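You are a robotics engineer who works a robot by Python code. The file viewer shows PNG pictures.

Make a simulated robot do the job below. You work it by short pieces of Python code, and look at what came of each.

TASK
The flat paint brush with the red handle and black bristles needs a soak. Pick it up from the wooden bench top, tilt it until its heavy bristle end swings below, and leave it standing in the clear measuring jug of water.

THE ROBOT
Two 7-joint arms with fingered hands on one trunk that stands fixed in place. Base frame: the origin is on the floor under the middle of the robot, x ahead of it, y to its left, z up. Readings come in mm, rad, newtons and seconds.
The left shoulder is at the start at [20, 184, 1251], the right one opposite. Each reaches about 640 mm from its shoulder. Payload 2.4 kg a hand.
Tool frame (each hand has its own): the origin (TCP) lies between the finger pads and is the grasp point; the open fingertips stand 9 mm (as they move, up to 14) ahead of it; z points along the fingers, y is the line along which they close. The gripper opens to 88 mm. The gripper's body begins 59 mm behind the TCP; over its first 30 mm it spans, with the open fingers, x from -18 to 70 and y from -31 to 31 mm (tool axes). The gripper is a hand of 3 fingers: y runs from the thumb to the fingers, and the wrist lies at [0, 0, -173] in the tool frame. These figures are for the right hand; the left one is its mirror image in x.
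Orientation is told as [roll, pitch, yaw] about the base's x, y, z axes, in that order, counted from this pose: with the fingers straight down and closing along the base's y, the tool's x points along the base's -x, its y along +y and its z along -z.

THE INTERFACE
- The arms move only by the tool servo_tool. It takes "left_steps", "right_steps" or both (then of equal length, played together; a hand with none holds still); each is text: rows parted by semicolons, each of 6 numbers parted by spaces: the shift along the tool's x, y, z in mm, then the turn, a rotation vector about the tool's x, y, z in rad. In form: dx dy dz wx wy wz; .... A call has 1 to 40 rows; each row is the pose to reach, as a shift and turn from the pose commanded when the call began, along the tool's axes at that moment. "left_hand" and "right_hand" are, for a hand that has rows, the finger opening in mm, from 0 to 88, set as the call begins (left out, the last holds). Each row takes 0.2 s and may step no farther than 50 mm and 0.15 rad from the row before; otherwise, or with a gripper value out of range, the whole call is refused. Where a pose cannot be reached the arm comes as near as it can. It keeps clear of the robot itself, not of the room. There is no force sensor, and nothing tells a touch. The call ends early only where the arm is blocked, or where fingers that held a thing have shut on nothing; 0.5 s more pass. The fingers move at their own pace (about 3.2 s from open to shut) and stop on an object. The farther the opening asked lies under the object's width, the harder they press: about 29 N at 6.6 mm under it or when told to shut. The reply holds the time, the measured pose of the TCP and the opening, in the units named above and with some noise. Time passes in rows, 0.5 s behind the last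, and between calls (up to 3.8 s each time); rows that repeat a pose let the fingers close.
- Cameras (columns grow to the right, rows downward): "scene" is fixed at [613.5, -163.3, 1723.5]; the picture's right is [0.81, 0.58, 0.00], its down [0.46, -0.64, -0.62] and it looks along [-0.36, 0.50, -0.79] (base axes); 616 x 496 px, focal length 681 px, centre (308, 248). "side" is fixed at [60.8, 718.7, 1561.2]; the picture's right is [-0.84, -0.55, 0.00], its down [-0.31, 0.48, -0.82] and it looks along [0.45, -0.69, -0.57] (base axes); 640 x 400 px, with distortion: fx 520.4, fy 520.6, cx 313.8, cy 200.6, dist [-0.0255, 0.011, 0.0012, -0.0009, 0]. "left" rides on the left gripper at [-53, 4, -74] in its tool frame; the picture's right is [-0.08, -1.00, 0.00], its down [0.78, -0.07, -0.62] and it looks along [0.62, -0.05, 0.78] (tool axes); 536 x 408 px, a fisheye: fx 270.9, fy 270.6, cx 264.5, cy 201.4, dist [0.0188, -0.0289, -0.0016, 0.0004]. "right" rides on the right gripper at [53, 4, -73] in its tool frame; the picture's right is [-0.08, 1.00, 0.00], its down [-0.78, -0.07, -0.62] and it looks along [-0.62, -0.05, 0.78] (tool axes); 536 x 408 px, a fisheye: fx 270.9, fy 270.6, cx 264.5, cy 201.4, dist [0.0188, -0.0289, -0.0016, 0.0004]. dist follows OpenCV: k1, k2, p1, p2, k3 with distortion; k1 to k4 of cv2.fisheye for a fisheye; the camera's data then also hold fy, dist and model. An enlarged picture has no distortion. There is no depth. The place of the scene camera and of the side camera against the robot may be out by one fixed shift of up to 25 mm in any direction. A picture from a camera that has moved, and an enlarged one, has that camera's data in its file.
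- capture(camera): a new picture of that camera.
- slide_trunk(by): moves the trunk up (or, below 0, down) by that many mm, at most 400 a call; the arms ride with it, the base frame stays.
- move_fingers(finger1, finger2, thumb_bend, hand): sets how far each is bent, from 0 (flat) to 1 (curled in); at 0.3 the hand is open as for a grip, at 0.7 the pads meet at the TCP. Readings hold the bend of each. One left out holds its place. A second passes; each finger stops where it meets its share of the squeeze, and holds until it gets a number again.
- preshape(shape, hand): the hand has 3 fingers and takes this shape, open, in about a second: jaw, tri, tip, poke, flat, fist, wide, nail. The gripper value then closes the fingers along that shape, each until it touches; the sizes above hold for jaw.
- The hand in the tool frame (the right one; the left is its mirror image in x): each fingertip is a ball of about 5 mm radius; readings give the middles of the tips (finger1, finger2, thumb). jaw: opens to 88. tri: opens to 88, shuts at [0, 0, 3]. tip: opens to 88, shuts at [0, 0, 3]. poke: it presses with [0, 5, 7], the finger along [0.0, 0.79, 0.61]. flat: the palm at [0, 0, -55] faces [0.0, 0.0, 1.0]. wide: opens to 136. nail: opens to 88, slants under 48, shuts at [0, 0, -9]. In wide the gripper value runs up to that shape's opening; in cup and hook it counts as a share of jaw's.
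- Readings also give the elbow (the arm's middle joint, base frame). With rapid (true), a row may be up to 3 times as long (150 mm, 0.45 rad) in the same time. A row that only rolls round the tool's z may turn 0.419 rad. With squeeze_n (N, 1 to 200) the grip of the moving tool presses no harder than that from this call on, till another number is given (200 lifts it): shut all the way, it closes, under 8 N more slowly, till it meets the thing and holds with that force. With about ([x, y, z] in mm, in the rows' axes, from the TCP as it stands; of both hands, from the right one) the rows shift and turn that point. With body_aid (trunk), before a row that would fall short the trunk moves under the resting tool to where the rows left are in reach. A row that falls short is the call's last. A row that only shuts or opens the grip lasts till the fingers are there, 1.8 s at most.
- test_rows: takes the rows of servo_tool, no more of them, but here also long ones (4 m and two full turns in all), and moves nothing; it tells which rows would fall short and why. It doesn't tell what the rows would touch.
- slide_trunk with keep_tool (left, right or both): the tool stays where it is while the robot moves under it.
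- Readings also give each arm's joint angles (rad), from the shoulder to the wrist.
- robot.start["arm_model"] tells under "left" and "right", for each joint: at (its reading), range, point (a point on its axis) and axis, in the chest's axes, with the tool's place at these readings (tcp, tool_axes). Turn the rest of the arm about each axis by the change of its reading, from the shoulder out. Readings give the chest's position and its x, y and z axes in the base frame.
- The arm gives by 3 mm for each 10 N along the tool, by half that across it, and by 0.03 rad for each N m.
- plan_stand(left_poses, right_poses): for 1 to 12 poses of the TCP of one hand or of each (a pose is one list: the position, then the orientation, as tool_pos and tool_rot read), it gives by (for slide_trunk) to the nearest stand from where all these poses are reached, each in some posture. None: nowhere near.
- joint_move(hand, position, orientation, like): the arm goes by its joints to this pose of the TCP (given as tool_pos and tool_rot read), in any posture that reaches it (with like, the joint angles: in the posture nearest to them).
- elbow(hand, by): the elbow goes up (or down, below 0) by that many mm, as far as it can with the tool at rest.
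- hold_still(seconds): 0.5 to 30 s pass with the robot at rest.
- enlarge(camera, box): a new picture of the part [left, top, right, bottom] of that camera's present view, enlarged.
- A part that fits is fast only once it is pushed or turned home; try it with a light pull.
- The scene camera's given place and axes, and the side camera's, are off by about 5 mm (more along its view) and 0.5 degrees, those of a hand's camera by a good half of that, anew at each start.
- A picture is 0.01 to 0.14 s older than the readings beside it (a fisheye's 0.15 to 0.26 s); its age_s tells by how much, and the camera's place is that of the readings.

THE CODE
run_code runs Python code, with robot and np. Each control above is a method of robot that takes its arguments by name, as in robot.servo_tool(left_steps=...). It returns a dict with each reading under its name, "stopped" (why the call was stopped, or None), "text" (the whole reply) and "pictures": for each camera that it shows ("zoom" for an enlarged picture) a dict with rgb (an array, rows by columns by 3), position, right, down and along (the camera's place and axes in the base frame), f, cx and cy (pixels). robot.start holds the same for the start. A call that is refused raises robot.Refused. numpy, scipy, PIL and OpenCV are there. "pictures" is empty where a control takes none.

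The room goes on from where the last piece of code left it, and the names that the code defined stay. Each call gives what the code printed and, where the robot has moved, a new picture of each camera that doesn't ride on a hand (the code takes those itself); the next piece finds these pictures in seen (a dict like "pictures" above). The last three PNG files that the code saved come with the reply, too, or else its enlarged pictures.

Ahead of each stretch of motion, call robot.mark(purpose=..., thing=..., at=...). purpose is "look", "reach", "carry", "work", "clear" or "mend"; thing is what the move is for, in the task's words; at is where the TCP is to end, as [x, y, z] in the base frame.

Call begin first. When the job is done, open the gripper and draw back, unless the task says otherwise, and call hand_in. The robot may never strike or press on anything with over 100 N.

Request:
begin()

```text
The code runs in /workdir/runs/start0.
time: 0.0
left_tool_pos: [253.6, 319.1, 1230.4]
left_tool_rot: [0.001, 0.002, -0.001]
left_opening: 87.8
left_shape: jaw
left_bend: [0.3, 0.3, 0.3]
left_fingertips: [[-7.6, 49.4, 3.5], [7.0, 49.1, 3.2], [-0.3, -50.2, 2.6]]
left_joint angles: [2.815, -0.185, -0.789, 1.904, 0.393, -1.159, 0.667]
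left_elbow: [113.3, 160.7, 1470.9]
right_tool_pos: [274.7, 29.3, 1280.3]
right_tool_rot: [0.0, -0.002, -0.002]
right_opening: 87.9
right_shape: jaw
right_bend: [0.3, 0.3, 0.3]
right_fingertips: [[8.2, 48.5, 3.6], [-8.0, 50.0, 4.3], [-0.2, -50.3, 3.1]]
right_joint angles: [2.674, -0.061, 0.967, 1.375, -0.351, -1.447, -0.602]
right_elbow: [137.8, -145.2, 1455.3]
trunk travel left (down, up): [-464.0, 366.0]
chest position: [-0.2, 0.8, 1250.7]
chest axes: [[1.0, 0.0, -0.0002], [0.0, 1.0, -0.0001], [0.0002, 0.0001, 1.0]]
at 0 s; pictures: scene, side
```

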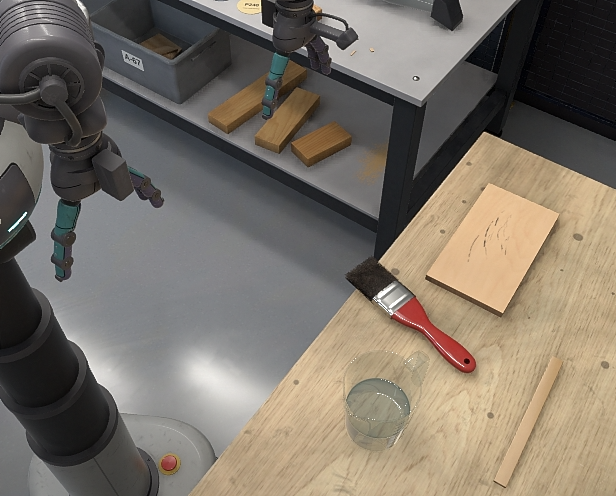

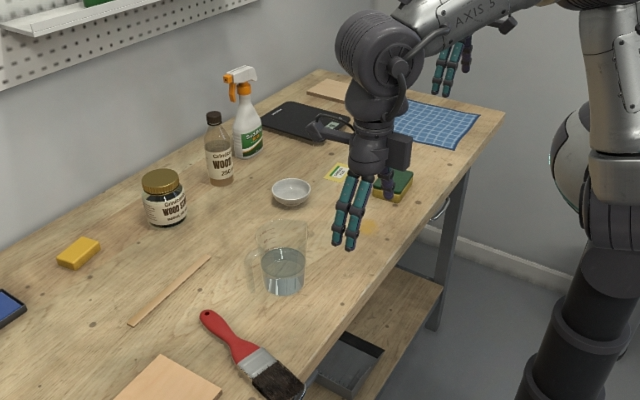

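```python
from PIL import Image
import json
print(robot.start.keys())
print(robot.start['arm_model'])
for k,v in robot.start['pictures'].items():
    print(k,{a:b for a,b in v.items() if a!='rgb'})
z1=robot.enlarge(camera='scene',box=[330,240,490,390])
z2=robot.enlarge(camera='side',box=[180,290,320,400])
z3=robot.enlarge(camera='scene',box=[320,335,450,465])
for z in (z1,z2,z3):
    print({a:(b if a!='rgb' else b.shape) for a,b in z['pictures']['zoom'].items()})
```

```text
dict_keys(['stopped', 'text', 'time', 'left_tool_pos', 'left_tool_rot', 'left_opening', 'left_shape', 'left_bend', 'left_fingertips', 'left_joint angles', 'left_elbow', 'right_tool_pos', 'right_tool_rot', 'right_opening', 'right_shape', 'right_bend', 'right_fingertips', 'right_joint angles', 'right_elbow', 'trunk travel left (down, up)', 'chest position', 'chest axes', 'pictures', 'arm_model'])
{'left': {'at': [2.81469, -0.18518, -0.78959, 1.90398, 0.39322, -1.15803, 0.66689], 'range': [[-1.15192, 2.96706], [-0.40143, 2.56563], [-2.56563, 2.56563], [0.03491, 2.51327], [-2.86234, 2.86234], [-2.00713, 2.00713], [-3.00197, 3.00197]], 'point': [[19.7, 123.1, 0.2], [19.7, 184.2, 0.2], [42.4, 171.0, 67.0], [113.8, 158.4, 220.2], [167.7, 210.7, 214.1], [252.8, 318.8, 153.9], [252.8, 318.8, 98.9]], 'axis': [[0.0, -1.0, -0.0001], [-0.9471, 0.0, 0.3209], [-0.3154, 0.1843, -0.9309], [-0.6308, 0.6921, 0.3508], [-0.5668, -0.7198, 0.4009], [0.7857, -0.6185, 0.0003], [-0.0004, 0.0, 1.0]], 'slides': [False, False, False, False, False, False, False], 'tcp': [252.9, 318.8, -19.2], 'tool_axes': [[-1.0, 0.0, -0.0004], [0.0, 1.0, 0.0], [0.0004, 0.0, -1.0]]}, 'right': {'at': [2.67367, -0.06109, 0.96709, 1.37497, -0.35133, -1.4474, -0.60284], 'range': [[-1.15192, 2.96706], [-0.40143, 2.56563], [-2.56563, 2.56563], [0.03491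, 2.51327], [-2.86234, 2.86234], [-2.00713, 2.00713], [-3.00197, 3.00197]], 'point': [[19.7, -123.3, 0.2], [19.7, -184.4, 0.2], [52.0, -180.0, 64.2], [140.1, -148.3, 205.5], [188.9, -93.1, 221.3], [273.3, 29.7, 203.0], [273.4, 29.7, 148.0]], 'axis': [[0.0, -1.0, -0.0001], [0.8926, 0.0, -0.4508], [0.45, 0.061, 0.8909], [-0.7505, 0.5666, 0.3402], [0.5623, 0.8179, -0.1217], [0.8241, -0.5664, 0.0014], [0.0019, 0.0003, -1.0]], 'slides': [False, False, False, False, False, False, False], 'tcp': [273.7, 29.7, 29.9], 'tool_axes': [[-1.0, -0.0007, -0.0019], [-0.0007, 1.0, 0.0003], [0.0019, 0.0003, -1.0]]}}
scene {'position': array([ 613.5, -163.3, 1723.5]), 'right': array([0.814 , 0.5809, 0.    ]), 'down': array([ 0.4571, -0.6405, -0.6171]), 'along': array([-0.3585,  0.5024, -0.7868]), 'f': 681.4, 'cx': 308.0, 'cy': 248.0, 'age_s': 0.102}
right {'position': array([ 220.8,   35. , 1352.9]), 'right': array([8.530e-02, 9.964e-01, 9.000e-04]), 'down': array([ 0.779 , -0.0673,  0.6233]), 'along': array([ 0.6211, -0.0525, -0.7819]), 'f': 270.9, 'cx': 264.5, 'cy': 201.4, 'fy': 270.6, 'dist': array([ 0.0188, -0.0289, -0.0016,  0.0004]), 'model': 'fisheye', 'age_s': 0.23}
left {'position': array([ 307.6,  322.8, 1304.2]), 'right': array([ 8.550e-02, -9.963e-01,  1.000e-04]), 'down': array([-0.7804, -0.0669,  0.6217]), 'along': array([-0.6195, -0.0532, -0.7833]), 'f': 270.9, 'cx': 264.5, 'cy': 201.4, 'fy': 270.6, 'dist': array([ 0.0188, -0.0289, -0.0016,  0.0004]), 'model': 'fisheye', 'age_s': 0.23}
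side {'position': array([  60.8,  718.7, 1561.2]), 'right': array([-0.8367, -0.5476,  0.    ]), 'down': array([-0.3138,  0.4795, -0.8195]), 'along': array([ 0.4488, -0.6857, -0.5731]), 'f': 520.4, 'cx': 313.8, 'cy': 200.6, 'fy': 520.6, 'dist': array([-0.0255,  0.011 ,  0.0012, -0.0009,  0.    ]), 'model': 'radial', 'age_s': 0.091}
{'position': array([ 613.5, -163.3, 1723.5]), 'right': array([0.814 , 0.5809, 0.    ]), 'down': array([ 0.4571, -0.6405, -0.6171]), 'along': array([-0.3585,  0.5024, -0.7868]), 'f': 2253.1, 'cx': -29.3, 'cy': 26.5, 'age_s': 0.102, 'rgb': (496, 616, 3)}
{'position': array([  60.8,  718.7, 1561.2]), 'right': array([-0.8367, -0.5476,  0.    ]), 'down': array([-0.3138,  0.4795, -0.8195]), 'along': array([ 0.4488, -0.6857, -0.5731]), 'f': 1867.8, 'cx': 549.4, 'cy': -320.9, 'age_s': 0.091, 'rgb': (397, 640, 3)}
{'position': array([ 613.5, -163.3, 1723.5]), 'right': array([0.814 , 0.5809, 0.    ]), 'down': array([ 0.4571, -0.6405, -0.6171]), 'along': array([-0.3585,  0.5024, -0.7868]), 'f': 2599.7, 'cx': 14.2, 'cy': -331.9, 'age_s': 0.102, 'rgb': (496, 616, 3)}
at 0 s; pictures: 002_zoom.png, 003_zoom.png, 004_zoom.png
```

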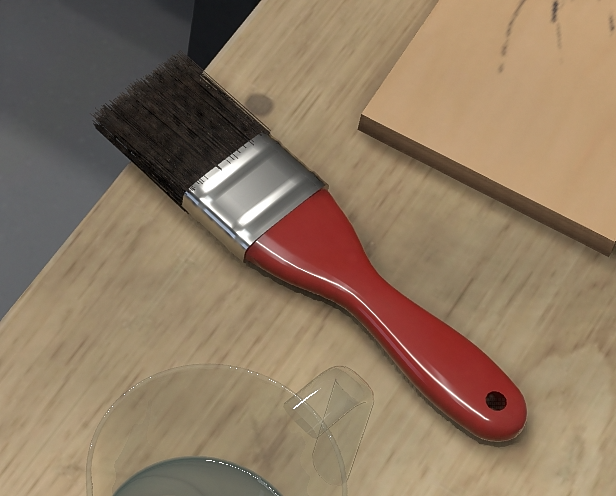

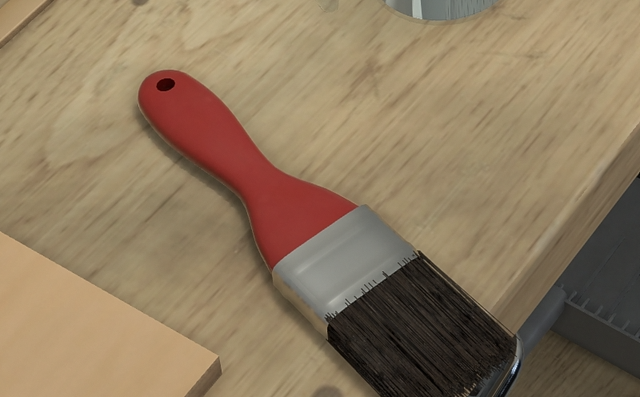

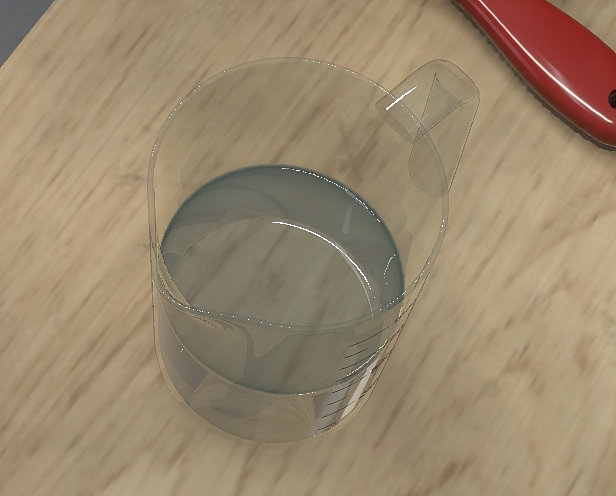

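```python
import cv2
Z1,Z2,Z3=[z['pictures']['zoom'] for z in (z1,z2,z3)]
Z4=robot.enlarge(camera='side',box=[225,205,335,305])['pictures']['zoom']
L0=robot.capture(camera='left')['pictures']['left']
R0=robot.capture(camera='right')['pictures']['right']
def save(p,name,s=1):
    im=Image.fromarray(p['rgb'] if isinstance(p,dict) else p)
    if s!=1: im=im.resize((int(im.width*s),int(im.height*s)),Image.LANCZOS)
    im.save(name)
save(Z4,'a.png',1.5);save(L0,'b.png',1.5);save(R0,'c.png',1.5)
```

```text
at 0 s; pictures: a.png, b.png, c.png
```

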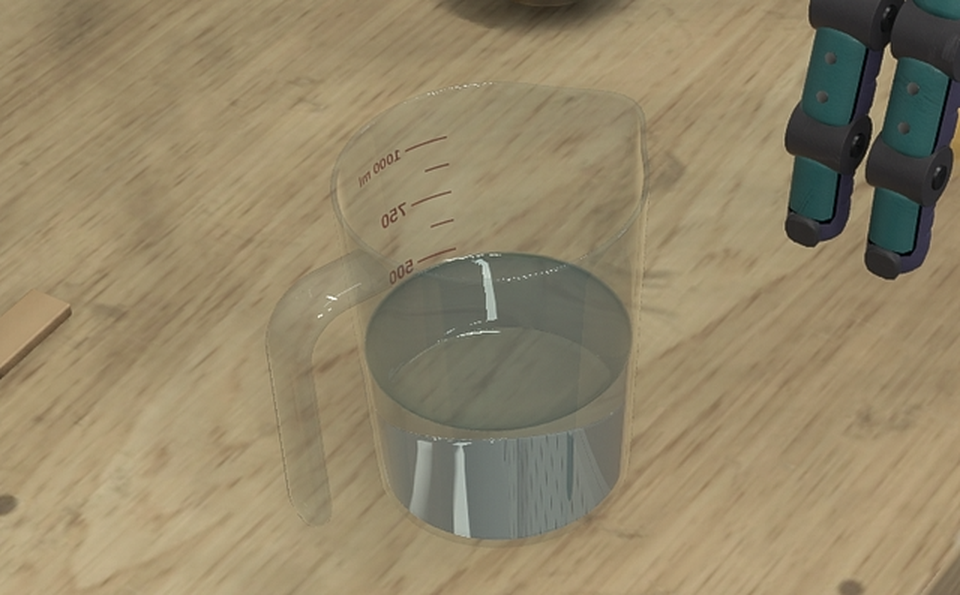

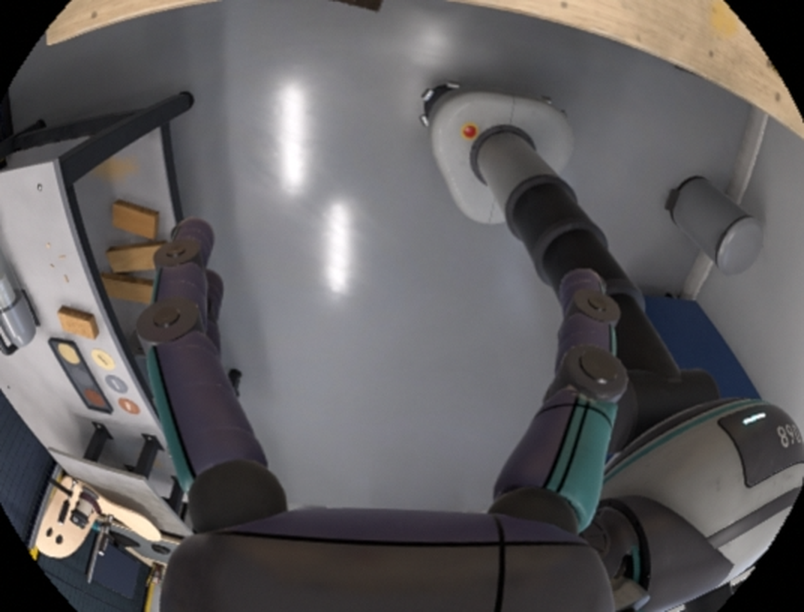

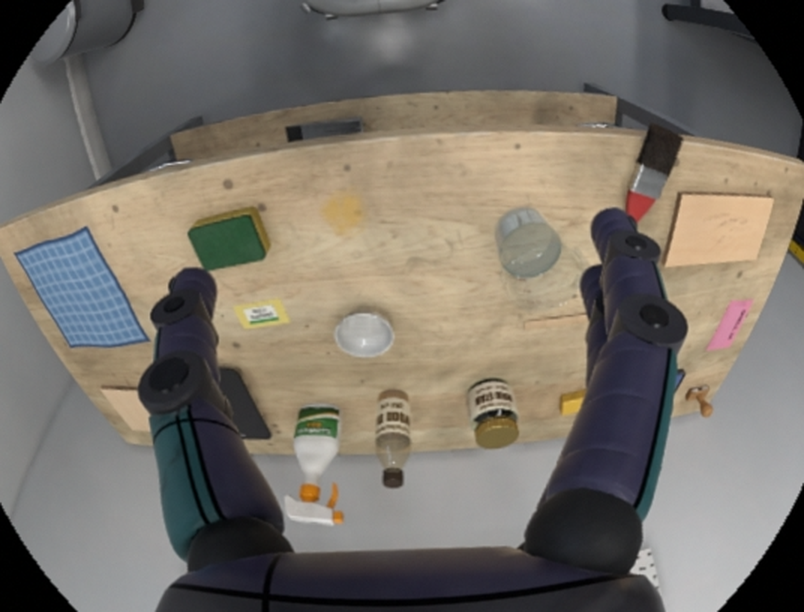

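```python
np.set_printoptions(precision=3,suppress=True,linewidth=150)
def ray(p,u,v):
    m=p.get('model')
    K=np.array([[p['f'],0,p['cx']],[0,p.get('fy',p['f']),p['cy']],[0,0,1]])
    pt=np.array([[[u,v]]],float)
    if m=='fisheye': x,y=cv2.fisheye.undistortPoints(pt,K,np.array(p['dist']))[0,0]
    elif m=='radial': x,y=cv2.undistortPoints(pt,K,np.array(p['dist']))[0,0]
    else: x,y=(u-K[0,2])/K[0,0],(v-K[1,2])/K[1,1]
    d=x*np.array(p['right'])+y*np.array(p['down'])+np.array(p['along'])
    return np.array(p['position'],float),d/np.linalg.norm(d)
def proj(p,P):
    P=np.atleast_2d(np.array(P,float))-p['position']
    C=np.stack([P@p['right'],P@p['down'],P@p['along']],1)
    K=np.array([[p['f'],0,p['cx']],[0,p.get('fy',p['f']),p['cy']],[0,0,1]])
    m=p.get('model')
    if m=='fisheye':
        r=np.hypot(C[:,0],C[:,1]);th=np.arctan2(r,C[:,2]);k=p['dist']
        td=th*(1+k[0]*th**2+k[1]*th**4+k[2]*th**6+k[3]*th**8)
        return np.stack([K[0,0]*td*C[:,0]/r+K[0,2],K[1,1]*td*C[:,1]/r+K[1,2]],1)
    return cv2.projectPoints(C,np.zeros(3),np.zeros(3),K,np.array(p['dist']) if m=='radial' else None)[0][:,0]
def tri(*obs):
    A=np.zeros((3,3));b=np.zeros(3);rs=[ray(*o) for o in obs]
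    for o,d in rs:
        M=np.eye(3)-np.outer(d,d);A+=M;b+=M@o
    P=np.linalg.solve(A,b)
    return P,[round(float(np.linalg.norm(np.cross(P-o,d))),1) for o,d in rs]
def onz(p,u,v,z):
    o,d=ray(p,u,v);return o+d*(z-o[2])/d[2]
S0=robot.start['pictures']['scene'];D0=robot.start['pictures']['side']
print('hole',tri((Z1,496,401),(Z2,165.5,84.5)))
print('ferrule/handle +y',tri((Z1,325,187),(Z2,275,265)))
print('ferrule/handle -y',tri((Z1,255,241),(Z2,360,206)))
print('board corner top',tri((Z1,360,115),(Z2,219,357)),tri((Z1,360,115),(Z2,219,357),(R0,680/1.5,195/1.5)))
print('board corner',tri((S0,502,311),(D0,162,355)),tri((S0,502,311),(D0,162,355),(R0,663/1.5,266/1.5)))
print('stick end',tri((S0,500,484),(D0,209,258)),tri((S0,500,484),(D0,209,258),(R0,525/1.5,323/1.5)))
print('stick end2',tri((S0,557,358),(D0,130,324)))
print('water c',tri((Z3,282,279),(Z4,498/1.5,341/1.5)),tri((Z3,282,279),(Z4,498/1.5,341/1.5),(R0,530/1.5,248/1.5)))
RZ=robot.enlarge(camera='right',box=[310,70,520,230])['pictures']['zoom']
save(RZ,'a.png',1.5)
```

```text
hole (array([530.957, 317.718, 920.244]), [1.6, 1.6])
ferrule/handle +y (array([423.861, 367.233, 921.306]), [1.9, 1.9])
ferrule/handle -y (array([413.306, 325.079, 922.399]), [1.2, 1.2])
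board corner top (array([416.172, 411.476, 917.964]), [1.6, 1.6]) (array([417.378, 409.316, 914.456]), [4.0, 2.5, 4.4])
board corner (array([532.97 , 417.242, 918.589]), [0.1, 0.1]) (array([534.923, 414.571, 914.802]), [4.8, 1.3, 5.4])
stick end (array([637.739, 200.901, 903.881]), [0.4, 0.4]) (array([638.09 , 199.539, 902.198]), [1.8, 1.4, 2.5])
stick end2 (array([626.498, 398.21 , 911.305]), [1.8, 1.8])
water c (array([476.831, 177.665, 954.121]), [1.7, 1.7]) (array([475.959, 176.068, 950.885]), [2.1, 4.0, 4.4])
at 0 s; pictures: a.png
```

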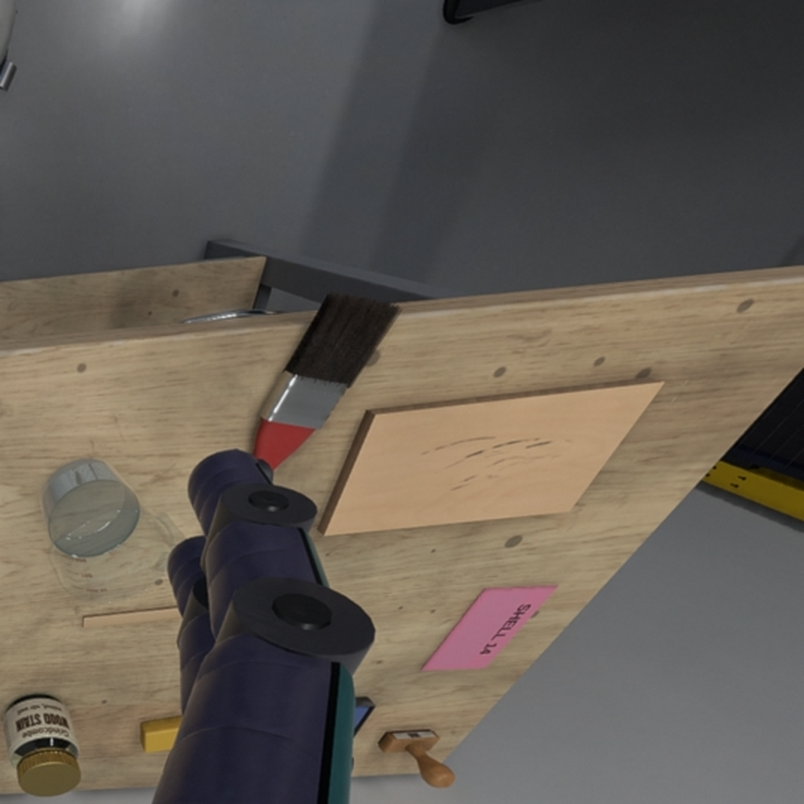

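```python
from scipy.spatial.transform import Rotation as Rot
R_0=np.diag([-1.,1,-1])
def Rof(rpy): return Rot.from_euler('xyz',rpy).as_matrix()@R_0
def rpyof(R): return Rot.from_matrix(R@R_0.T).as_euler('xyz')
st=robot.start
def tips(r,h): return np.array(r[h+'_tool_pos'])+np.array(r[h+'_fingertips'])@Rof(r[h+'_tool_rot']).T
TL,TR=tips(st,'left'),tips(st,'right')
print(TL,TR)
F1=robot.enlarge(camera='scene',box=[40,170,180,290])['pictures']['zoom']
F2=robot.enlarge(camera='scene',box=[240,30,360,130])['pictures']['zoom']
F3=robot.enlarge(camera='side',box=[310,170,420,260])['pictures']['zoom']
F4=robot.enlarge(camera='side',box=[410,40,500,110])['pictures']['zoom']
def draw(p,P,col=(255,0,0),r=3,img=None):
    im=p['rgb'].copy() if img is None else img
    for u,v in proj(p,P): cv2.circle(im,(int(round(u)),int(round(v))),r,col,1)
    return im
save(np.hstack([draw(F1,TR),draw(F2,TL)]),'a.png')
save(np.hstack([draw(F3,TL),draw(F4,TR)]),'b.png')
for p,T in ((F1,TR),(F2,TL),(F3,TL),(F4,TR)): print(proj(p,T),p['f'],p['rgb'].shape)
```

```text
[[ 261.242  368.496 1226.934]
 [ 246.643  368.21  1227.263]
 [ 253.845  268.902 1227.749]] [[ 266.604   77.816 1276.684]
 [ 282.809   79.284 1276.016]
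 [ 274.806  -21.    1277.2  ]]
[[455.131 146.595]
 [516.728 177.943]
 [127.165 474.853]] 2816.3 (496, 616, 3)
[[443.304 240.01 ]
 [391.102 216.491]
 [156.285 460.151]] 3379.6 (496, 616, 3)
[[199.777 324.332]
 [256.147 345.306]
 [425.508 123.304]] 2291.1 (397, 640, 3)
[[274.253 323.492]
 [207.577 313.092]
 [384.237 186.047]] 2910.3 (397, 640, 3)
at 0 s; pictures: a.png, b.png
```

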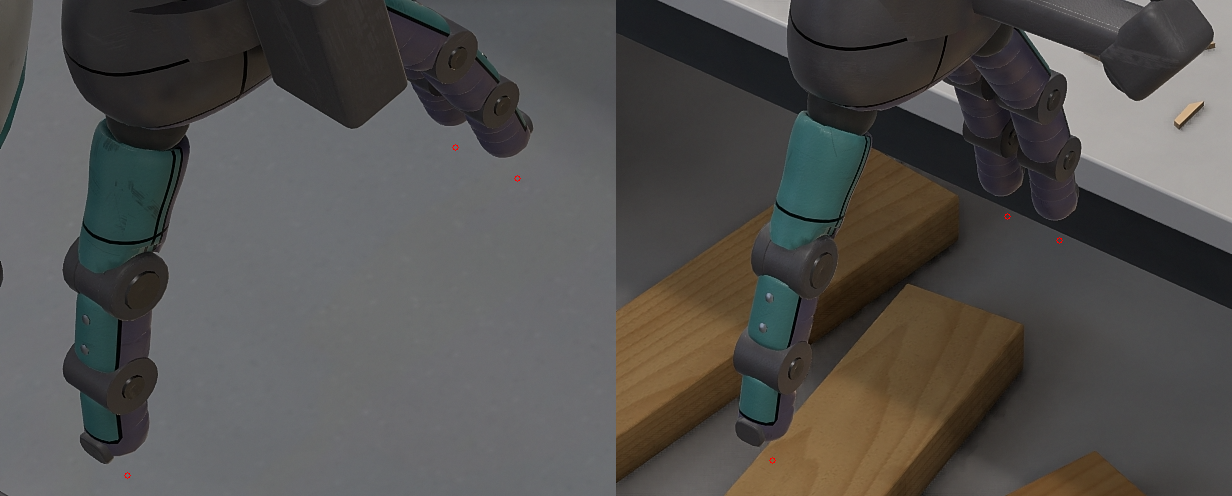

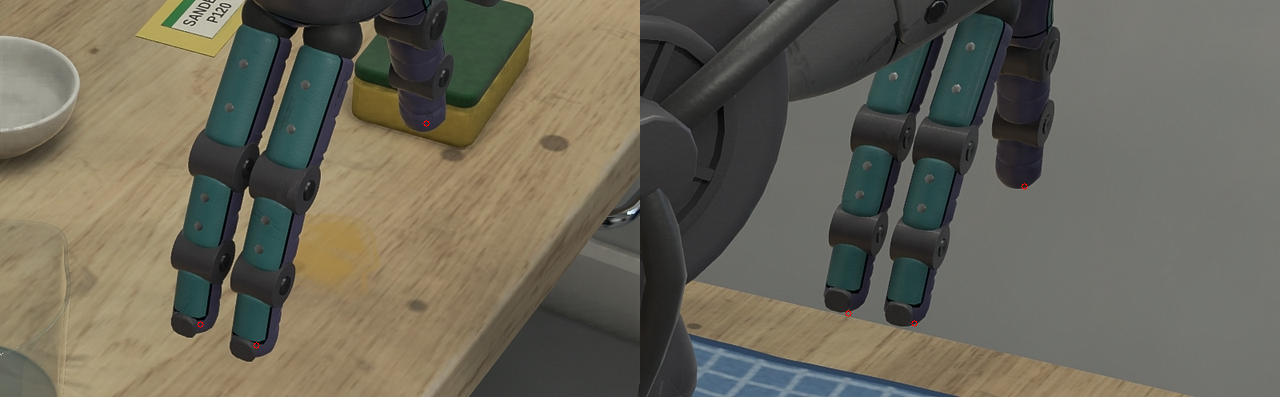

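```python
B1=robot.enlarge(camera='scene',box=[380,160,600,340])['pictures']['zoom']
B2=robot.enlarge(camera='scene',box=[430,340,616,496])['pictures']['zoom']
B3=robot.enlarge(camera='side',box=[80,245,320,400])['pictures']['zoom']
save(B1,'a.png',1.5);save(B2,'b.png',1.5);save(B3,'c.png',1.5)
```

```text
at 0 s; pictures: a.png, b.png, c.png
```

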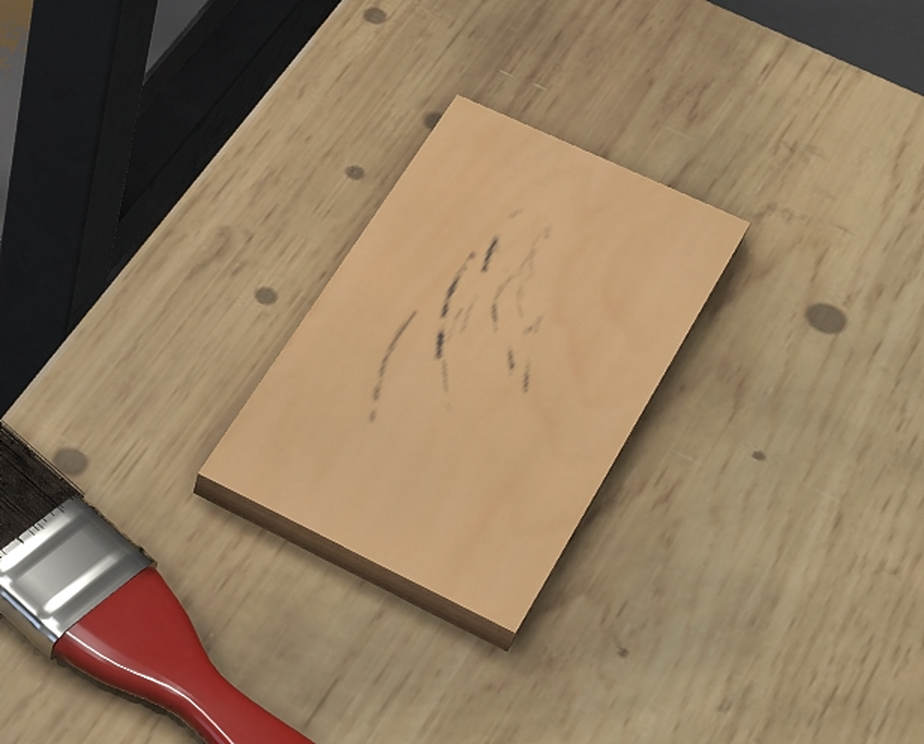

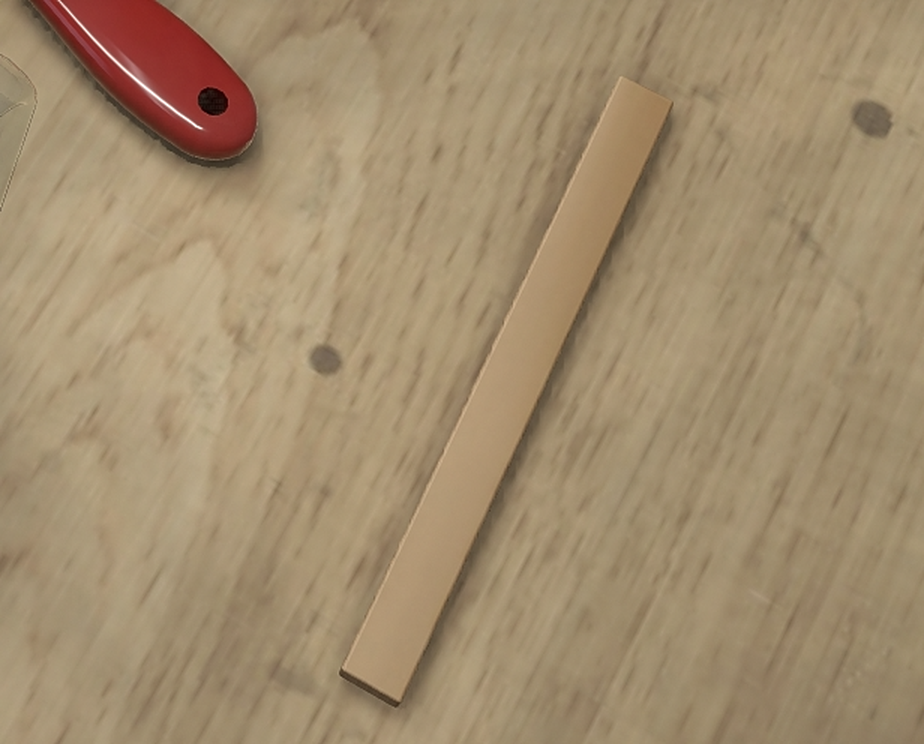

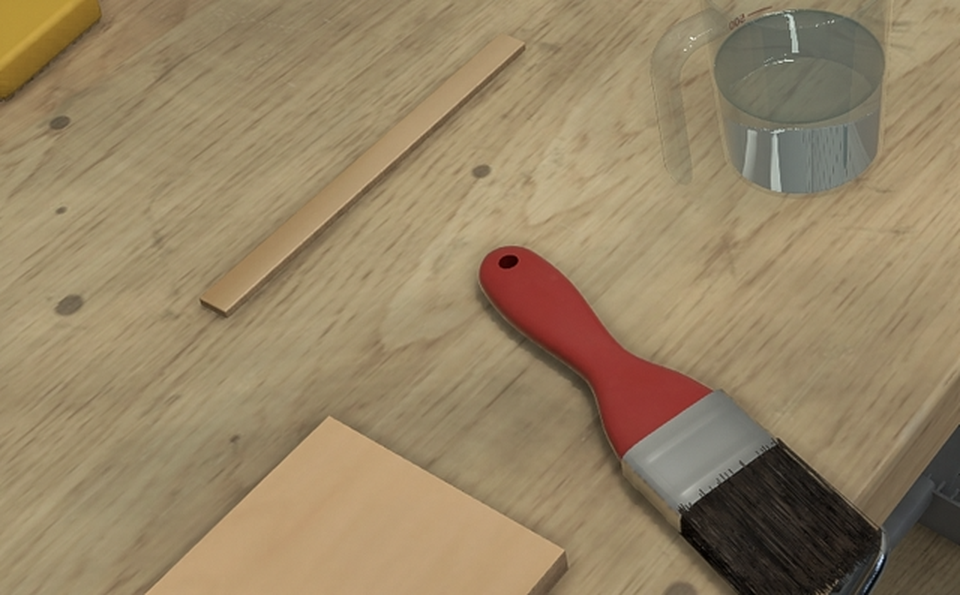

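```python
from scipy.optimize import least_squares
def q(u,v,s=1.5): return ((u+.5)/s-.5,(v+.5)/s-.5)
# (cam name, picture, pixel)
pts={
 'k1':('T',[('s',B2,q(325,360)),('d',B3,q(481,171))]),
 'k2':('T',[('s',B2,q(872,119)),('d',B3,q(68,305))]),
 'k3':('T',[('s',B1,q(623,652)),('d',B3,q(234,439))]),
 'k4':('T',[('s',B1,q(266,296)),('r',RZ,q(500,372))]),
 'k5':('T',[('s',B1,q(355,173)),('r',RZ,q(599.5,361.5))]),
 'k6':('T',[('s',B1,q(375,15)),('r',RZ,q(745,305))]),
 'k7':('T',[('s',B1,q(826,318)),('r',RZ,q(513.5,541.5))]),
 'b1':('B',[('s',B1,q(197,474)),('d',B3,q(565,550)),('r',RZ,q(373,414))]),
 'b2':('B',[('s',B1,q(515,632)),('d',B3,q(330,416)),('r',RZ,q(326,534))]),
 'b3':('B',[('s',B1,q(458,95)),('r',RZ,q(664,381))]),
 'b4':('B',[('s',B1,q(749,223)),('r',RZ,q(569,512))]),
 's1':('S',[('s',B2,q(621,76)),('d',B3,q(226,312))]),
 's2':('S',[('s',B2,q(673,102)),('d',B3,q(200,298))]),
 's3':('S',[('s',B2,q(341,667)),('d',B3,q(525,43)),('r',RZ,q(83,617))]),
 's4':('S',[('s',B2,q(401,701)),('d',B3,q(503,34)),('r',RZ,q(83,629))]),
 'hole':(None,[('s',Z1,(496,401)),('d',Z2,(165.5,84.5))]),
}
known=[('s',F1,(441,103),TR[0]),('s',F1,(503,132),TR[1]),('s',F1,(120,430),TR[2]),
('s',F2,(437,197),TL[0]),('s',F2,(384,173),TL[1]),('s',F2,(151,419),TL[2]),
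('d',F3,(198,313),TL[0]),('d',F3,(255,335),TL[1]),('d',F3,(422,108),TL[2]),
('d',F4,(267,303),TR[0]),('d',F4,(206,291),TR[1]),('d',F4,(379,166),TR[2])]
def corr(p,c):
    R=Rot.from_rotvec(c[3:]).as_matrix();o=dict(p)
    o['position']=p['position']+c[:3]
    for k in('right','down','along'):o[k]=R@p[k]
    return o
names=list(pts)
def unpack(x):
    sh=x[:3];C={'s':x[3:9].copy(),'d':x[9:15].copy(),'r':x[15:21].copy()}
    C['s'][:3]+=sh;C['d'][:3]+=sh
    return C,dict(T=x[21],B=x[22],S=x[23]),x[24:].reshape(-1,3)
def res(x):
    C,H,P=unpack(x);r=list(x[:3]/12)
    for i,s in((3,1),(9,1),(15,.55)): r+=list(x[i:i+3]/(3.5*s))+list(x[i+3:i+6]/(.006*s))
    for n,Pn in zip(names,P):
        h,obs=pts[n]
        if h:r.append((Pn[2]-H[h])/.2)
        for c,p,uv in obs:r+=list((proj(corr(p,C[c]),Pn)[0]-uv)/1.0)
    for c,p,uv,Pn in known:r+=list((proj(corr(p,C[c]),Pn)[0]-uv)/5)
    return np.array(r)
x0=np.r_[np.zeros(21),900,915,903,np.concatenate([tri(*[(p,*uv) for c,p,uv in pts[n][1]])[0] for n in names])]
sol=least_squares(res,x0,x_scale='jac');C,H,P=unpack(sol.x)
print(sol.cost,C,H);print(dict(zip(names,P)))
cov=np.linalg.inv(sol.jac.T@sol.jac);print(np.sqrt(np.diag(cov))[21:27],np.sqrt(np.diag(cov))[-3:])
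```

```text
10.77375937820907 {'s': array([ 2.776, -4.174, -7.392,  0.001, -0.003, -0.001]), 'd': array([ 1.219, -2.706, -5.96 ,  0.001, -0.002, -0.003]), 'r': array([ 1.489, -0.284, -0.988, -0.001,  0.   , -0.003])} {'T': np.float64(898.5827067040772), 'B': np.float64(910.7582688195222), 'S': np.float64(903.0789077513908)}
{'k1': array([593.987, 269.675, 898.599]), 'k2': array([687.342, 425.728, 898.552]), 'k3': array([572.672, 435.246, 898.592]), 'k4': array([397.451, 503.779, 898.583]), 'k5': array([395.805, 578.95 , 898.585]), 'k6': array([362.259, 660.999, 898.582]), 'k7': array([573.069, 616.245, 898.586]), 'b1': array([420.179, 407.51 , 910.737]), 'b2': array([539.915, 412.377, 910.781]), 'b3': array([412.786, 628.085, 910.745]), 'b4': array([532.395, 631.864, 910.77 ]), 's1': array([623.946, 393.947, 903.065]), 's2': array([639.228, 394.697, 903.07 ]), 's3': array([633.993, 194.767, 903.096]), 's4': array([649.735, 195.588, 903.084]), 'hole': array([534.777, 313.547, 912.864])}
[2.48  2.283 2.487 1.641 1.565 2.48 ] [1.413 1.535 2.272]
at 0 s; pictures: none, as the robot has not moved
```

```python
ZT=H['T']
cs=lambda p:corr(p,C['s']); cd=lambda p:corr(p,C['d']); cr=lambda p:corr(p,C['r'])
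def ortho(p,z,x0,x1,y0,y1,s=4):
    xs=np.arange(x0,x1,1/s);ys=np.arange(y1,y0,-1/s)
    X,Y=np.meshgrid(xs,ys);uv=proj(p,np.c_[X.ravel(),Y.ravel(),np.full(X.size,z)]).astype(np.float32)
    im=cv2.remap(p['rgb'],uv[:,0].reshape(X.shape),uv[:,1].reshape(X.shape),cv2.INTER_CUBIC)
    ov=im.copy()
    for x in range(int(np.ceil(x0/20)*20),int(x1),20):
        cv2.line(ov,(int((x-x0)*s),0),(int((x-x0)*s),im.shape[0]),(0,255,255),1);cv2.putText(im,str(x),(int((x-x0)*s)+2,12),0,.4,(255,255,255));cv2.putText(ov,str(x),(int((x-x0)*s)+2,12),0,.4,(255,255,255))
    for y in range(int(np.ceil(y0/20)*20),int(y1),20):
        cv2.line(ov,(0,int((y1-y)*s)),(im.shape[1],int((y1-y)*s)),(0,255,255),1);cv2.putText(im,str(y),(2,int((y1-y)*s)-2),0,.4,(255,255,255));cv2.putText(ov,str(y),(2,int((y1-y)*s)-2),0,.4,(255,255,255))
    return cv2.addWeighted(im,.7,ov,.3,0)
save(np.vstack([ortho(cs(Z1),913,310,570,280,410),ortho(cd(Z2),913,310,570,280,410)]),'a.png')
def circ(c,r,z,n=200):
    t=np.linspace(0,2*np.pi,n);return np.c_[c[0]+r*np.cos(t),c[1]+r*np.sin(t),np.full(n,z)]
def fitc(obs,x0):
    def f(x):
        o=[]
        for p,uvs in obs:
            for uv in uvs:
                Pn=onz(p,*uv,x[3]);o.append(np.hypot(*(Pn[:2]-x[:2]))-x[2])
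        return o
    s=least_squares(f,x0);return s.x,np.abs(s.fun).max()
rim=fitc([(cs(Z3),[(149,170),(165,115),(200,82),(250,61),(300,58),(350,70),(400,102),(440,160),(448,205),(435,260),(400,303),(350,325)]),(cd(Z4),[q(*a) for a in [(331,190),(345,145),(380,113),(430,92),(470,83),(350,232),(520,280),(560,270),(620,238)]])],[480,175,50,1030])
wat=fitc([(cs(Z3),[(160,255),(185,200),(230,172),(280,165),(340,182),(385,225),(404,280),(385,350),(320,393),(250,388),(200,360)]),(cd(Z4),[q(*a) for a in [(366,345),(390,292),(440,261),(500,252),(570,265),(620,303),(632,340),(610,388),(550,422),(490,430),(420,415)]])],[480,175,45,950])
print(rim,wat)
for p,uvs in [(cs(Z3),[(160,375),(200,420),(270,445),(330,435),(375,400)]),(cd(Z4),[q(*a) for a in [(385,495),(420,530),(500,547),(570,533),(620,495)]])]:
    print([round(np.hypot(*(onz(p,*uv,ZT)[:2]-wat[0][:2])),1) for uv in uvs])
J=rim[0]
ims=[]
for p in(cs(Z3),cd(Z4)):
    im=draw(p,circ(J,J[2],J[3],40),r=1);im=draw(p,circ(J,46,ZT,40),r=1,img=im);ims.append(im)
save(ims[0],'b.png',1.5);save(ims[1],'c.png',1.5)
```

```text
(array([ 479.487,  173.264,   45.088, 1008.067]), np.float64(0.7232734599768591)) (array([479.819, 173.54 ,  39.072, 948.03 ]), np.float64(0.6757783164235747))
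[np.float64(38.4), np.float64(36.4), np.float64(35.7), np.float64(37.0), np.float64(39.3)]
[np.float64(37.7), np.float64(37.1), np.float64(35.8), np.float64(36.6), np.float64(38.1)]
at 0 s; pictures: a.png, b.png, c.png
```

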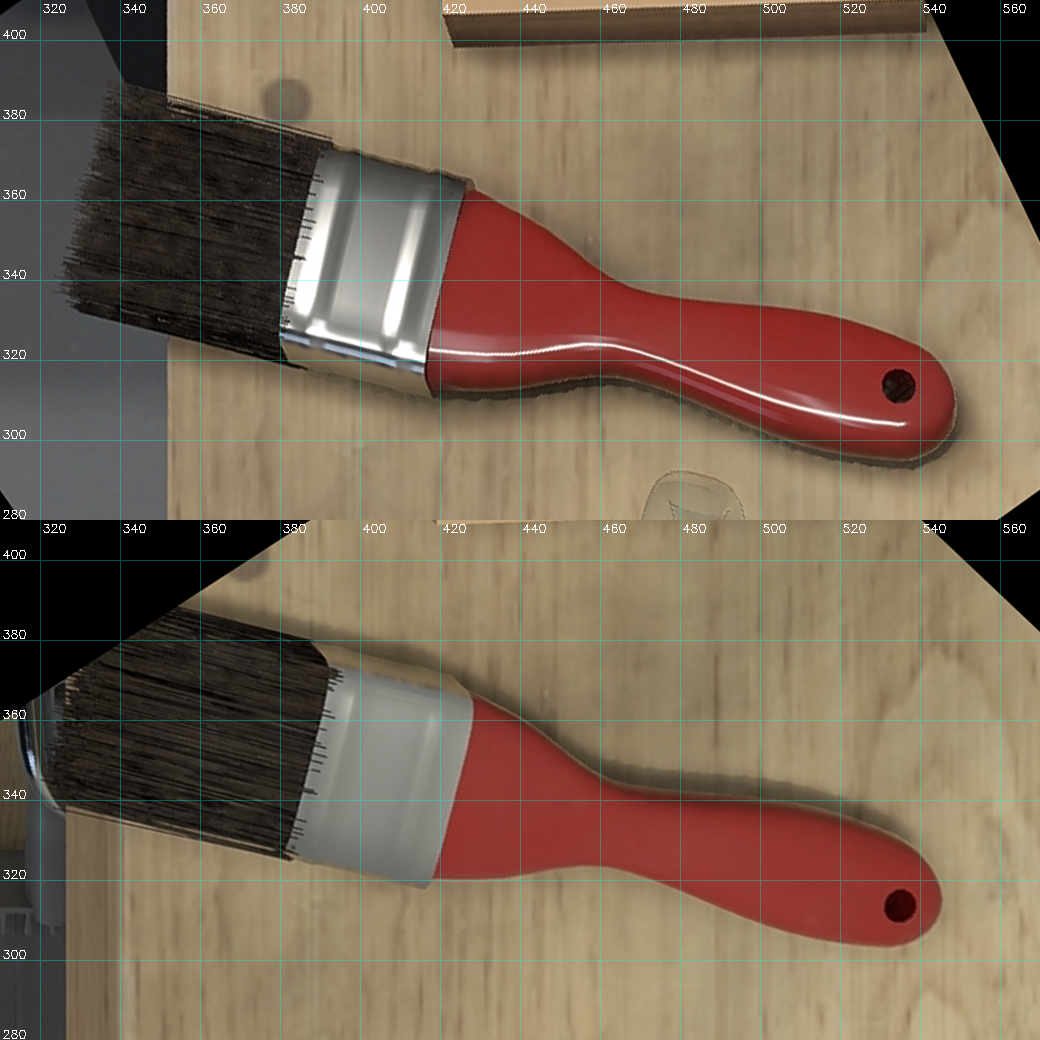

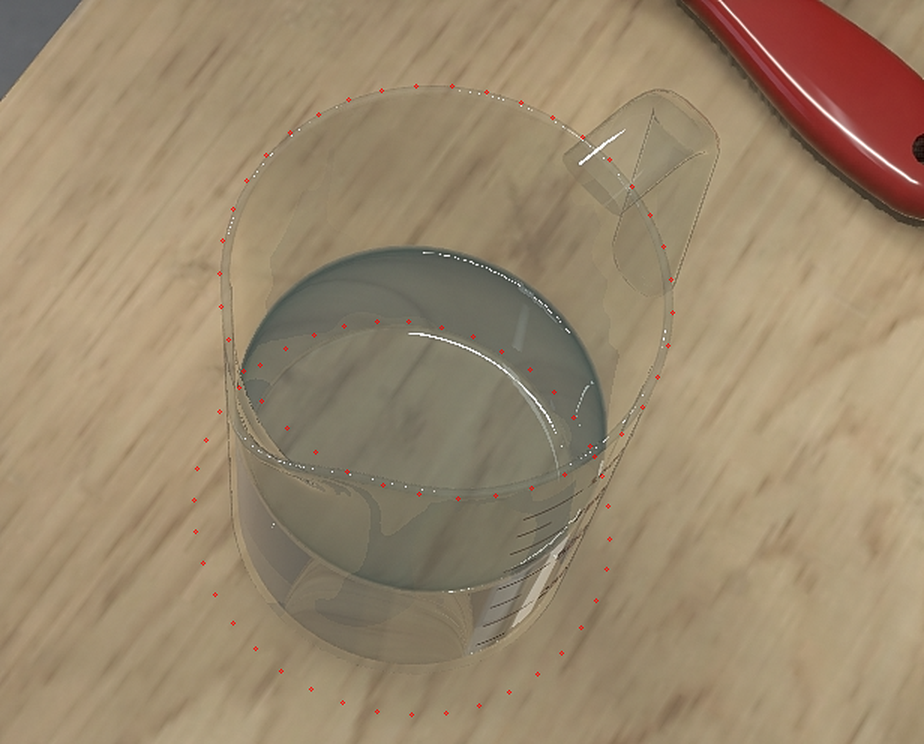

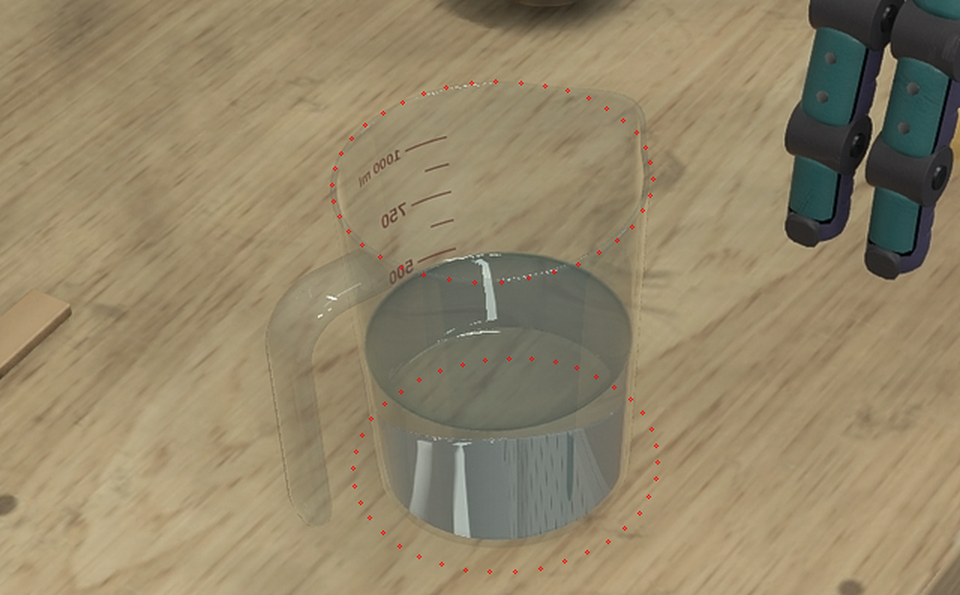

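```python
AM=robot.start['arm_model']['left']
def fk(qv):
    R=np.eye(3);t=np.zeros(3);ps=[]
    for a,p,d in zip(AM['axis'],AM['point'],np.array(qv)-AM['at']):
        a=np.array(a);p=np.array(p);ps.append(R@p+t)
        Ri=Rot.from_rotvec(a/np.linalg.norm(a)*d).as_matrix();t=t+R@(p-Ri@p);R=R@Ri
    return R@np.array(AM['tcp'])+t,R@np.array(AM['tool_axes']).T,np.array(ps)
lo,hi=np.array(AM['range']).T
def ik(Pw,Rw,q0,cz):
    def f(qv):
        p,R,_=fk(qv);return np.r_[p+[0,0,cz]-Pw,200*Rot.from_matrix(R@Rw.T).as_rotvec(),.5*(qv-q0)]
    s=least_squares(f,np.clip(q0,lo+.02,hi-.02),bounds=(lo+.01,hi-.01));return s.x,np.linalg.norm(s.fun[:6])
yaw=np.radians(-13.6);ax=np.array([np.cos(yaw),np.sin(yaw),0])
hole=np.array([534.8,313.5,906.8])
def Rt(tilt,yw): return Rot.from_euler('z',yw).as_matrix()@Rot.from_euler('y',-np.radians(tilt)).as_matrix()@R_0
print(Rt(20,yaw))
for back in (45,35):
  for tilt in (15,18,21):
    G=hole-back*ax;R=Rt(tilt,yaw);Pw=G-R[:,2]*7
    r=robot.plan_stand(left_poses=[list(Pw)+list(rpyof(R))])
    print(back,tilt,Pw,r['text'][:200].replace('\n',' '))
    for cz in (1150,1100):
        qq,e=ik(Pw,R,np.array(AM['at']),cz);print('   ',cz,qq,round(e,1),fk(qq)[2][3]+[0,0,cz])
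```

```text
[[-0.913  0.235  0.332]
 [ 0.221  0.972 -0.08 ]
 [-0.342  0.    -0.94 ]]
45 15 [489.301 324.507 913.561] by: None
    1150 [ 1.657  0.228 -0.461  0.545  0.687 -0.974  0.763] 0.0 [ 251.306  249.496 1146.602]
    1100 [ 1.82   0.202 -0.489  0.658  0.656 -1.029  0.757] 0.0 [ 250.151  244.183 1135.024]
45 18 [488.959 324.59  913.457] by: None
    1150 [ 1.725  0.222 -0.422  0.7    0.717 -0.861  0.669] 0.0 [ 251.617  247.392 1162.005]
    1100 [ 1.878  0.199 -0.458  0.789  0.683 -0.926  0.682] 0.0 [ 248.144  242.83  1148.102]
45 21 [488.624 324.671 913.335] by: -200.0
    1150 [ 1.774  0.233 -0.378  0.811  0.75  -0.766  0.58 ] 0.0 [ 250.423  248.748 1172.975]
    1100 [ 1.925  0.208 -0.422  0.892  0.712 -0.835  0.608] 0.0 [ 245.445  244.069 1158.283]
35 15 [499.02  322.156 913.561] by: None
    1150 [ 1.516  0.276 -0.469  0.231  0.672 -1.1    0.886] 2.0 [ 245.046  260.729 1114.422]
    1100 [ 1.716  0.234 -0.501  0.427  0.655 -1.129  0.844] 0.0 [ 250.403  251.915 1110.652]
35 18 [498.679 322.239 913.457] by: None
    1150 [ 1.637  0.237 -0.442  0.51   0.711 -0.944  0.753] 0.0 [ 250.684  251.239 1141.813]
    1100 [ 1.808  0.21  -0.47   0.639  0.68  -0.992  0.745] 0.0 [ 250.217  245.615 1131.961]
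35 21 [498.343 322.32  913.335] by: None
    1150 [ 1.708  0.232 -0.399  0.672  0.745 -0.828  0.65 ] 0.0 [ 251.311  249.127 1157.887]
    1100 [ 1.867  0.209 -0.435  0.771  0.709 -0.888  0.664] 0.0 [ 248.308  244.538 1145.102]
at 0 s; pictures: scene, side
```

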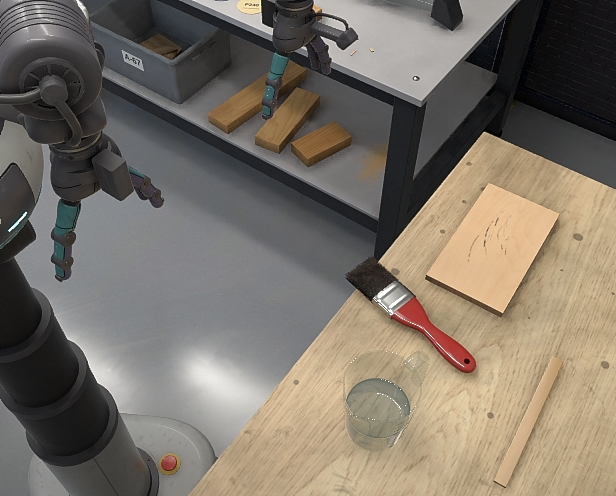

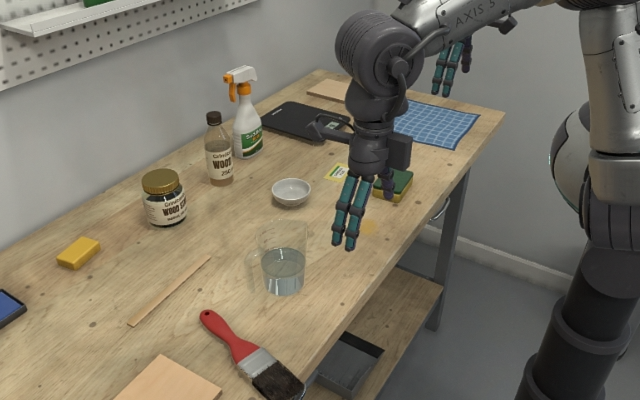

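```python
cmdP=np.array([253.0,319.0,1231.0]);cmdR=R_0.copy()
def rows(poses,P0=None,R0=None):
    P0=cmdP if P0 is None else P0;R0=cmdR if R0 is None else R0
    return '; '.join(' '.join('%.4f'%v for v in np.r_[R0.T@(p-P0),Rot.from_matrix(R0.T@R).as_rotvec()]) for p,R in poses)
Jc=np.array([479.6,173.4])
for dz in (130,160):
  up=np.array([0,0,dz])
  for back,tilt in ((42,16),(42,19),(42,22)):
    G=hole-back*ax;R=Rt(tilt,yaw);Pw=G-R[:,2]*7
    ps=[(Pw+up+[-15,4,60],R),(Pw+up,R),(Pw+up+[0,0,60],R),(np.r_[470,280,1130]+up,Rt(tilt+45,yaw)),(np.r_[Jc,1210]+up,Rt(tilt+85,yaw-.15)),(np.r_[Jc,1080]+up,Rt(tilt+85,yaw-.15)),(np.r_[Jc+[35,-10],1060]+up,Rt(tilt+70,yaw-.15))]
    r=robot.test_rows(left_steps=rows(ps))
    print(dz,back,tilt,r['text'][:600])
```

```text
130 42 16 every row is in reach
left fingertips at the last pose, as now bent (base frame): [[537.0, 207.0, 1198.0], [535.0, 208.0, 1182.0], [499.0, 116.0, 1190.0]]
130 42 19 every row is in reach
left fingertips at the last pose, as now bent (base frame): [[536.0, 207.0, 1198.0], [536.0, 208.0, 1182.0], [499.0, 116.0, 1190.0]]
130 42 22 every row is in reach
left fingertips at the last pose, as now bent (base frame): [[536.0, 208.0, 1198.0], [536.0, 207.0, 1182.0], [499.0, 116.0, 1190.0]]
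160 42 16 every row is in reach
left fingertips at the last pose, as now bent (base frame): [[537.0, 207.0, 1228.0], [535.0, 208.0, 1212.0], [499.0, 116.0, 1220.0]]
160 42 19 every row is in reach
left fingertips at the last pose, as now bent (base frame): [[536.0, 207.0, 1228.0], [536.0, 208.0, 1212.0], [499.0, 116.0, 1220.0]]
160 42 22 every row is in reach
left fingertips at the last pose, as now bent (base frame): [[536.0, 208.0, 1228.0], [536.0, 207.0, 1212.0], [499.0, 116.0, 1220.0]]
at 0 s; pictures: scene, side
```

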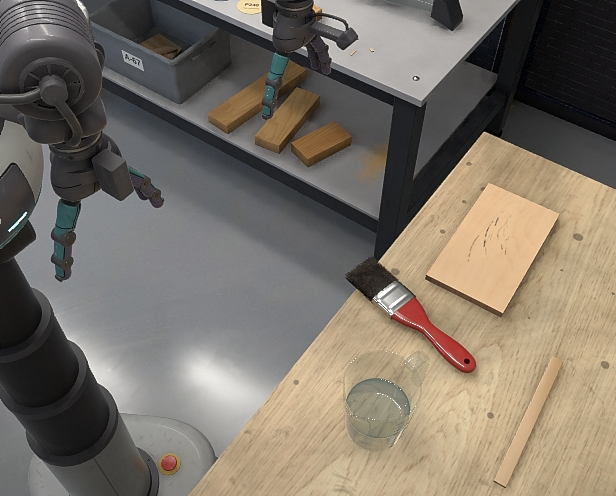

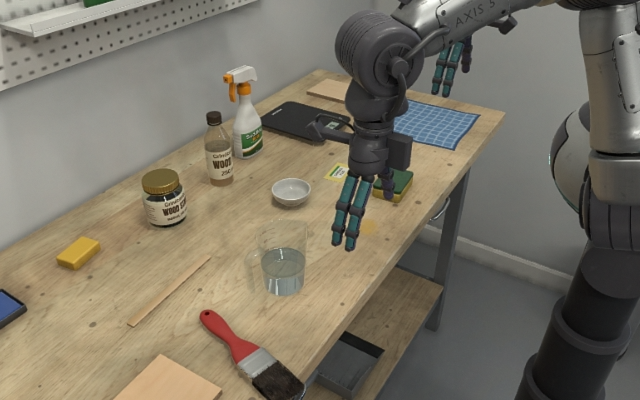

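```python
print('jug handle',tri((cs(Z3),455,72),(cd(Z4),*q(285,310))))
def mj(t): return t*t*(3-2*t)
def bez(ctrl,t):
    c=[np.array(a,float) for a in ctrl]
    while len(c)>1:c=[(1-t)*a+t*b for a,b in zip(c,c[1:])]
    return c[0]
def slerp(Ra,Rb,t): return Ra@Rot.from_rotvec(t*Rot.from_matrix(Ra.T@Rb).as_rotvec()).as_matrix()
def show(r):
    print('stopped',r['stopped'])
    for k in ('time','left_tool_pos','left_tool_rot','left_opening','left_bend','left_fingertips','left_joint angles','left_elbow','chest position'):print(k,r.get(k))
def go(poses,**kw):
    global cmdP,cmdR,last
    last=robot.servo_tool(left_steps=rows(poses),**kw)
    cmdP,cmdR=poses[-1][0].copy(),poses[-1][1].copy()
    show(last);print('cmd',cmdP,rpyof(cmdR));return last
TILT=17;Rg=Rt(TILT,yaw);G=hole-42*ax
pre=G-Rg[:,2]*55
robot.mark(purpose='reach',thing='flat paint brush with the red handle',at=[float(v) for v in pre])
r=robot.slide_trunk(by=-140);show(r)
cmdP=cmdP+[0,0,-140]
assert np.linalg.norm(cmdP-r['left_tool_pos'])<5
n=11
ps=[(bez([cmdP,pre-Rg[:,2]*90,pre],mj(i/n)),slerp(cmdR,Rg,mj(i/n))) for i in range(1,n+1)]
r=go(ps,left_hand=48)
L1=robot.capture(camera='left')['pictures']['left'];save(L1,'a.png',2)
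```

```text
jug handle (array([498.057, 241.375, 999.751]), [1.4, 1.4])
stopped None
time 2.2
left_tool_pos [254.1, 318.9, 1091.2]
left_tool_rot [0.001, 0.002, -0.001]
left_opening 87.8
left_bend [0.3, 0.3, 0.3]
left_fingertips [[-7.6, 49.4, 3.5], [7.0, 49.1, 3.2], [-0.3, -50.2, 2.6]]
left_joint angles [2.813, -0.185, -0.791, 1.904, 0.393, -1.157, 0.667]
left_elbow [113.5, 156.2, 1329.5]
chest position [-1.1, -0.7, 1109.8]
stopped None
time 4.9
left_tool_pos [477.2, 326.7, 959.3]
left_tool_rot [-0.001, -0.297, -0.239]
left_opening 47.5
left_bend [0.48, 0.48, 0.49]
left_fingertips [[-8.2, 28.9, 3.6], [8.7, 29.0, 4.1], [-0.4, -29.5, 2.1]]
left_joint angles [2.023, 0.195, -0.445, 0.904, 0.597, -0.953, 0.691]
left_elbow [238.5, 241.8, 1191.0]
chest position [-1.0, -0.7, 1109.8]
cmd [478.348 327.157 959.397] [ 0.    -0.297 -0.237]
at 5 s; pictures: scene, side, a.png
```

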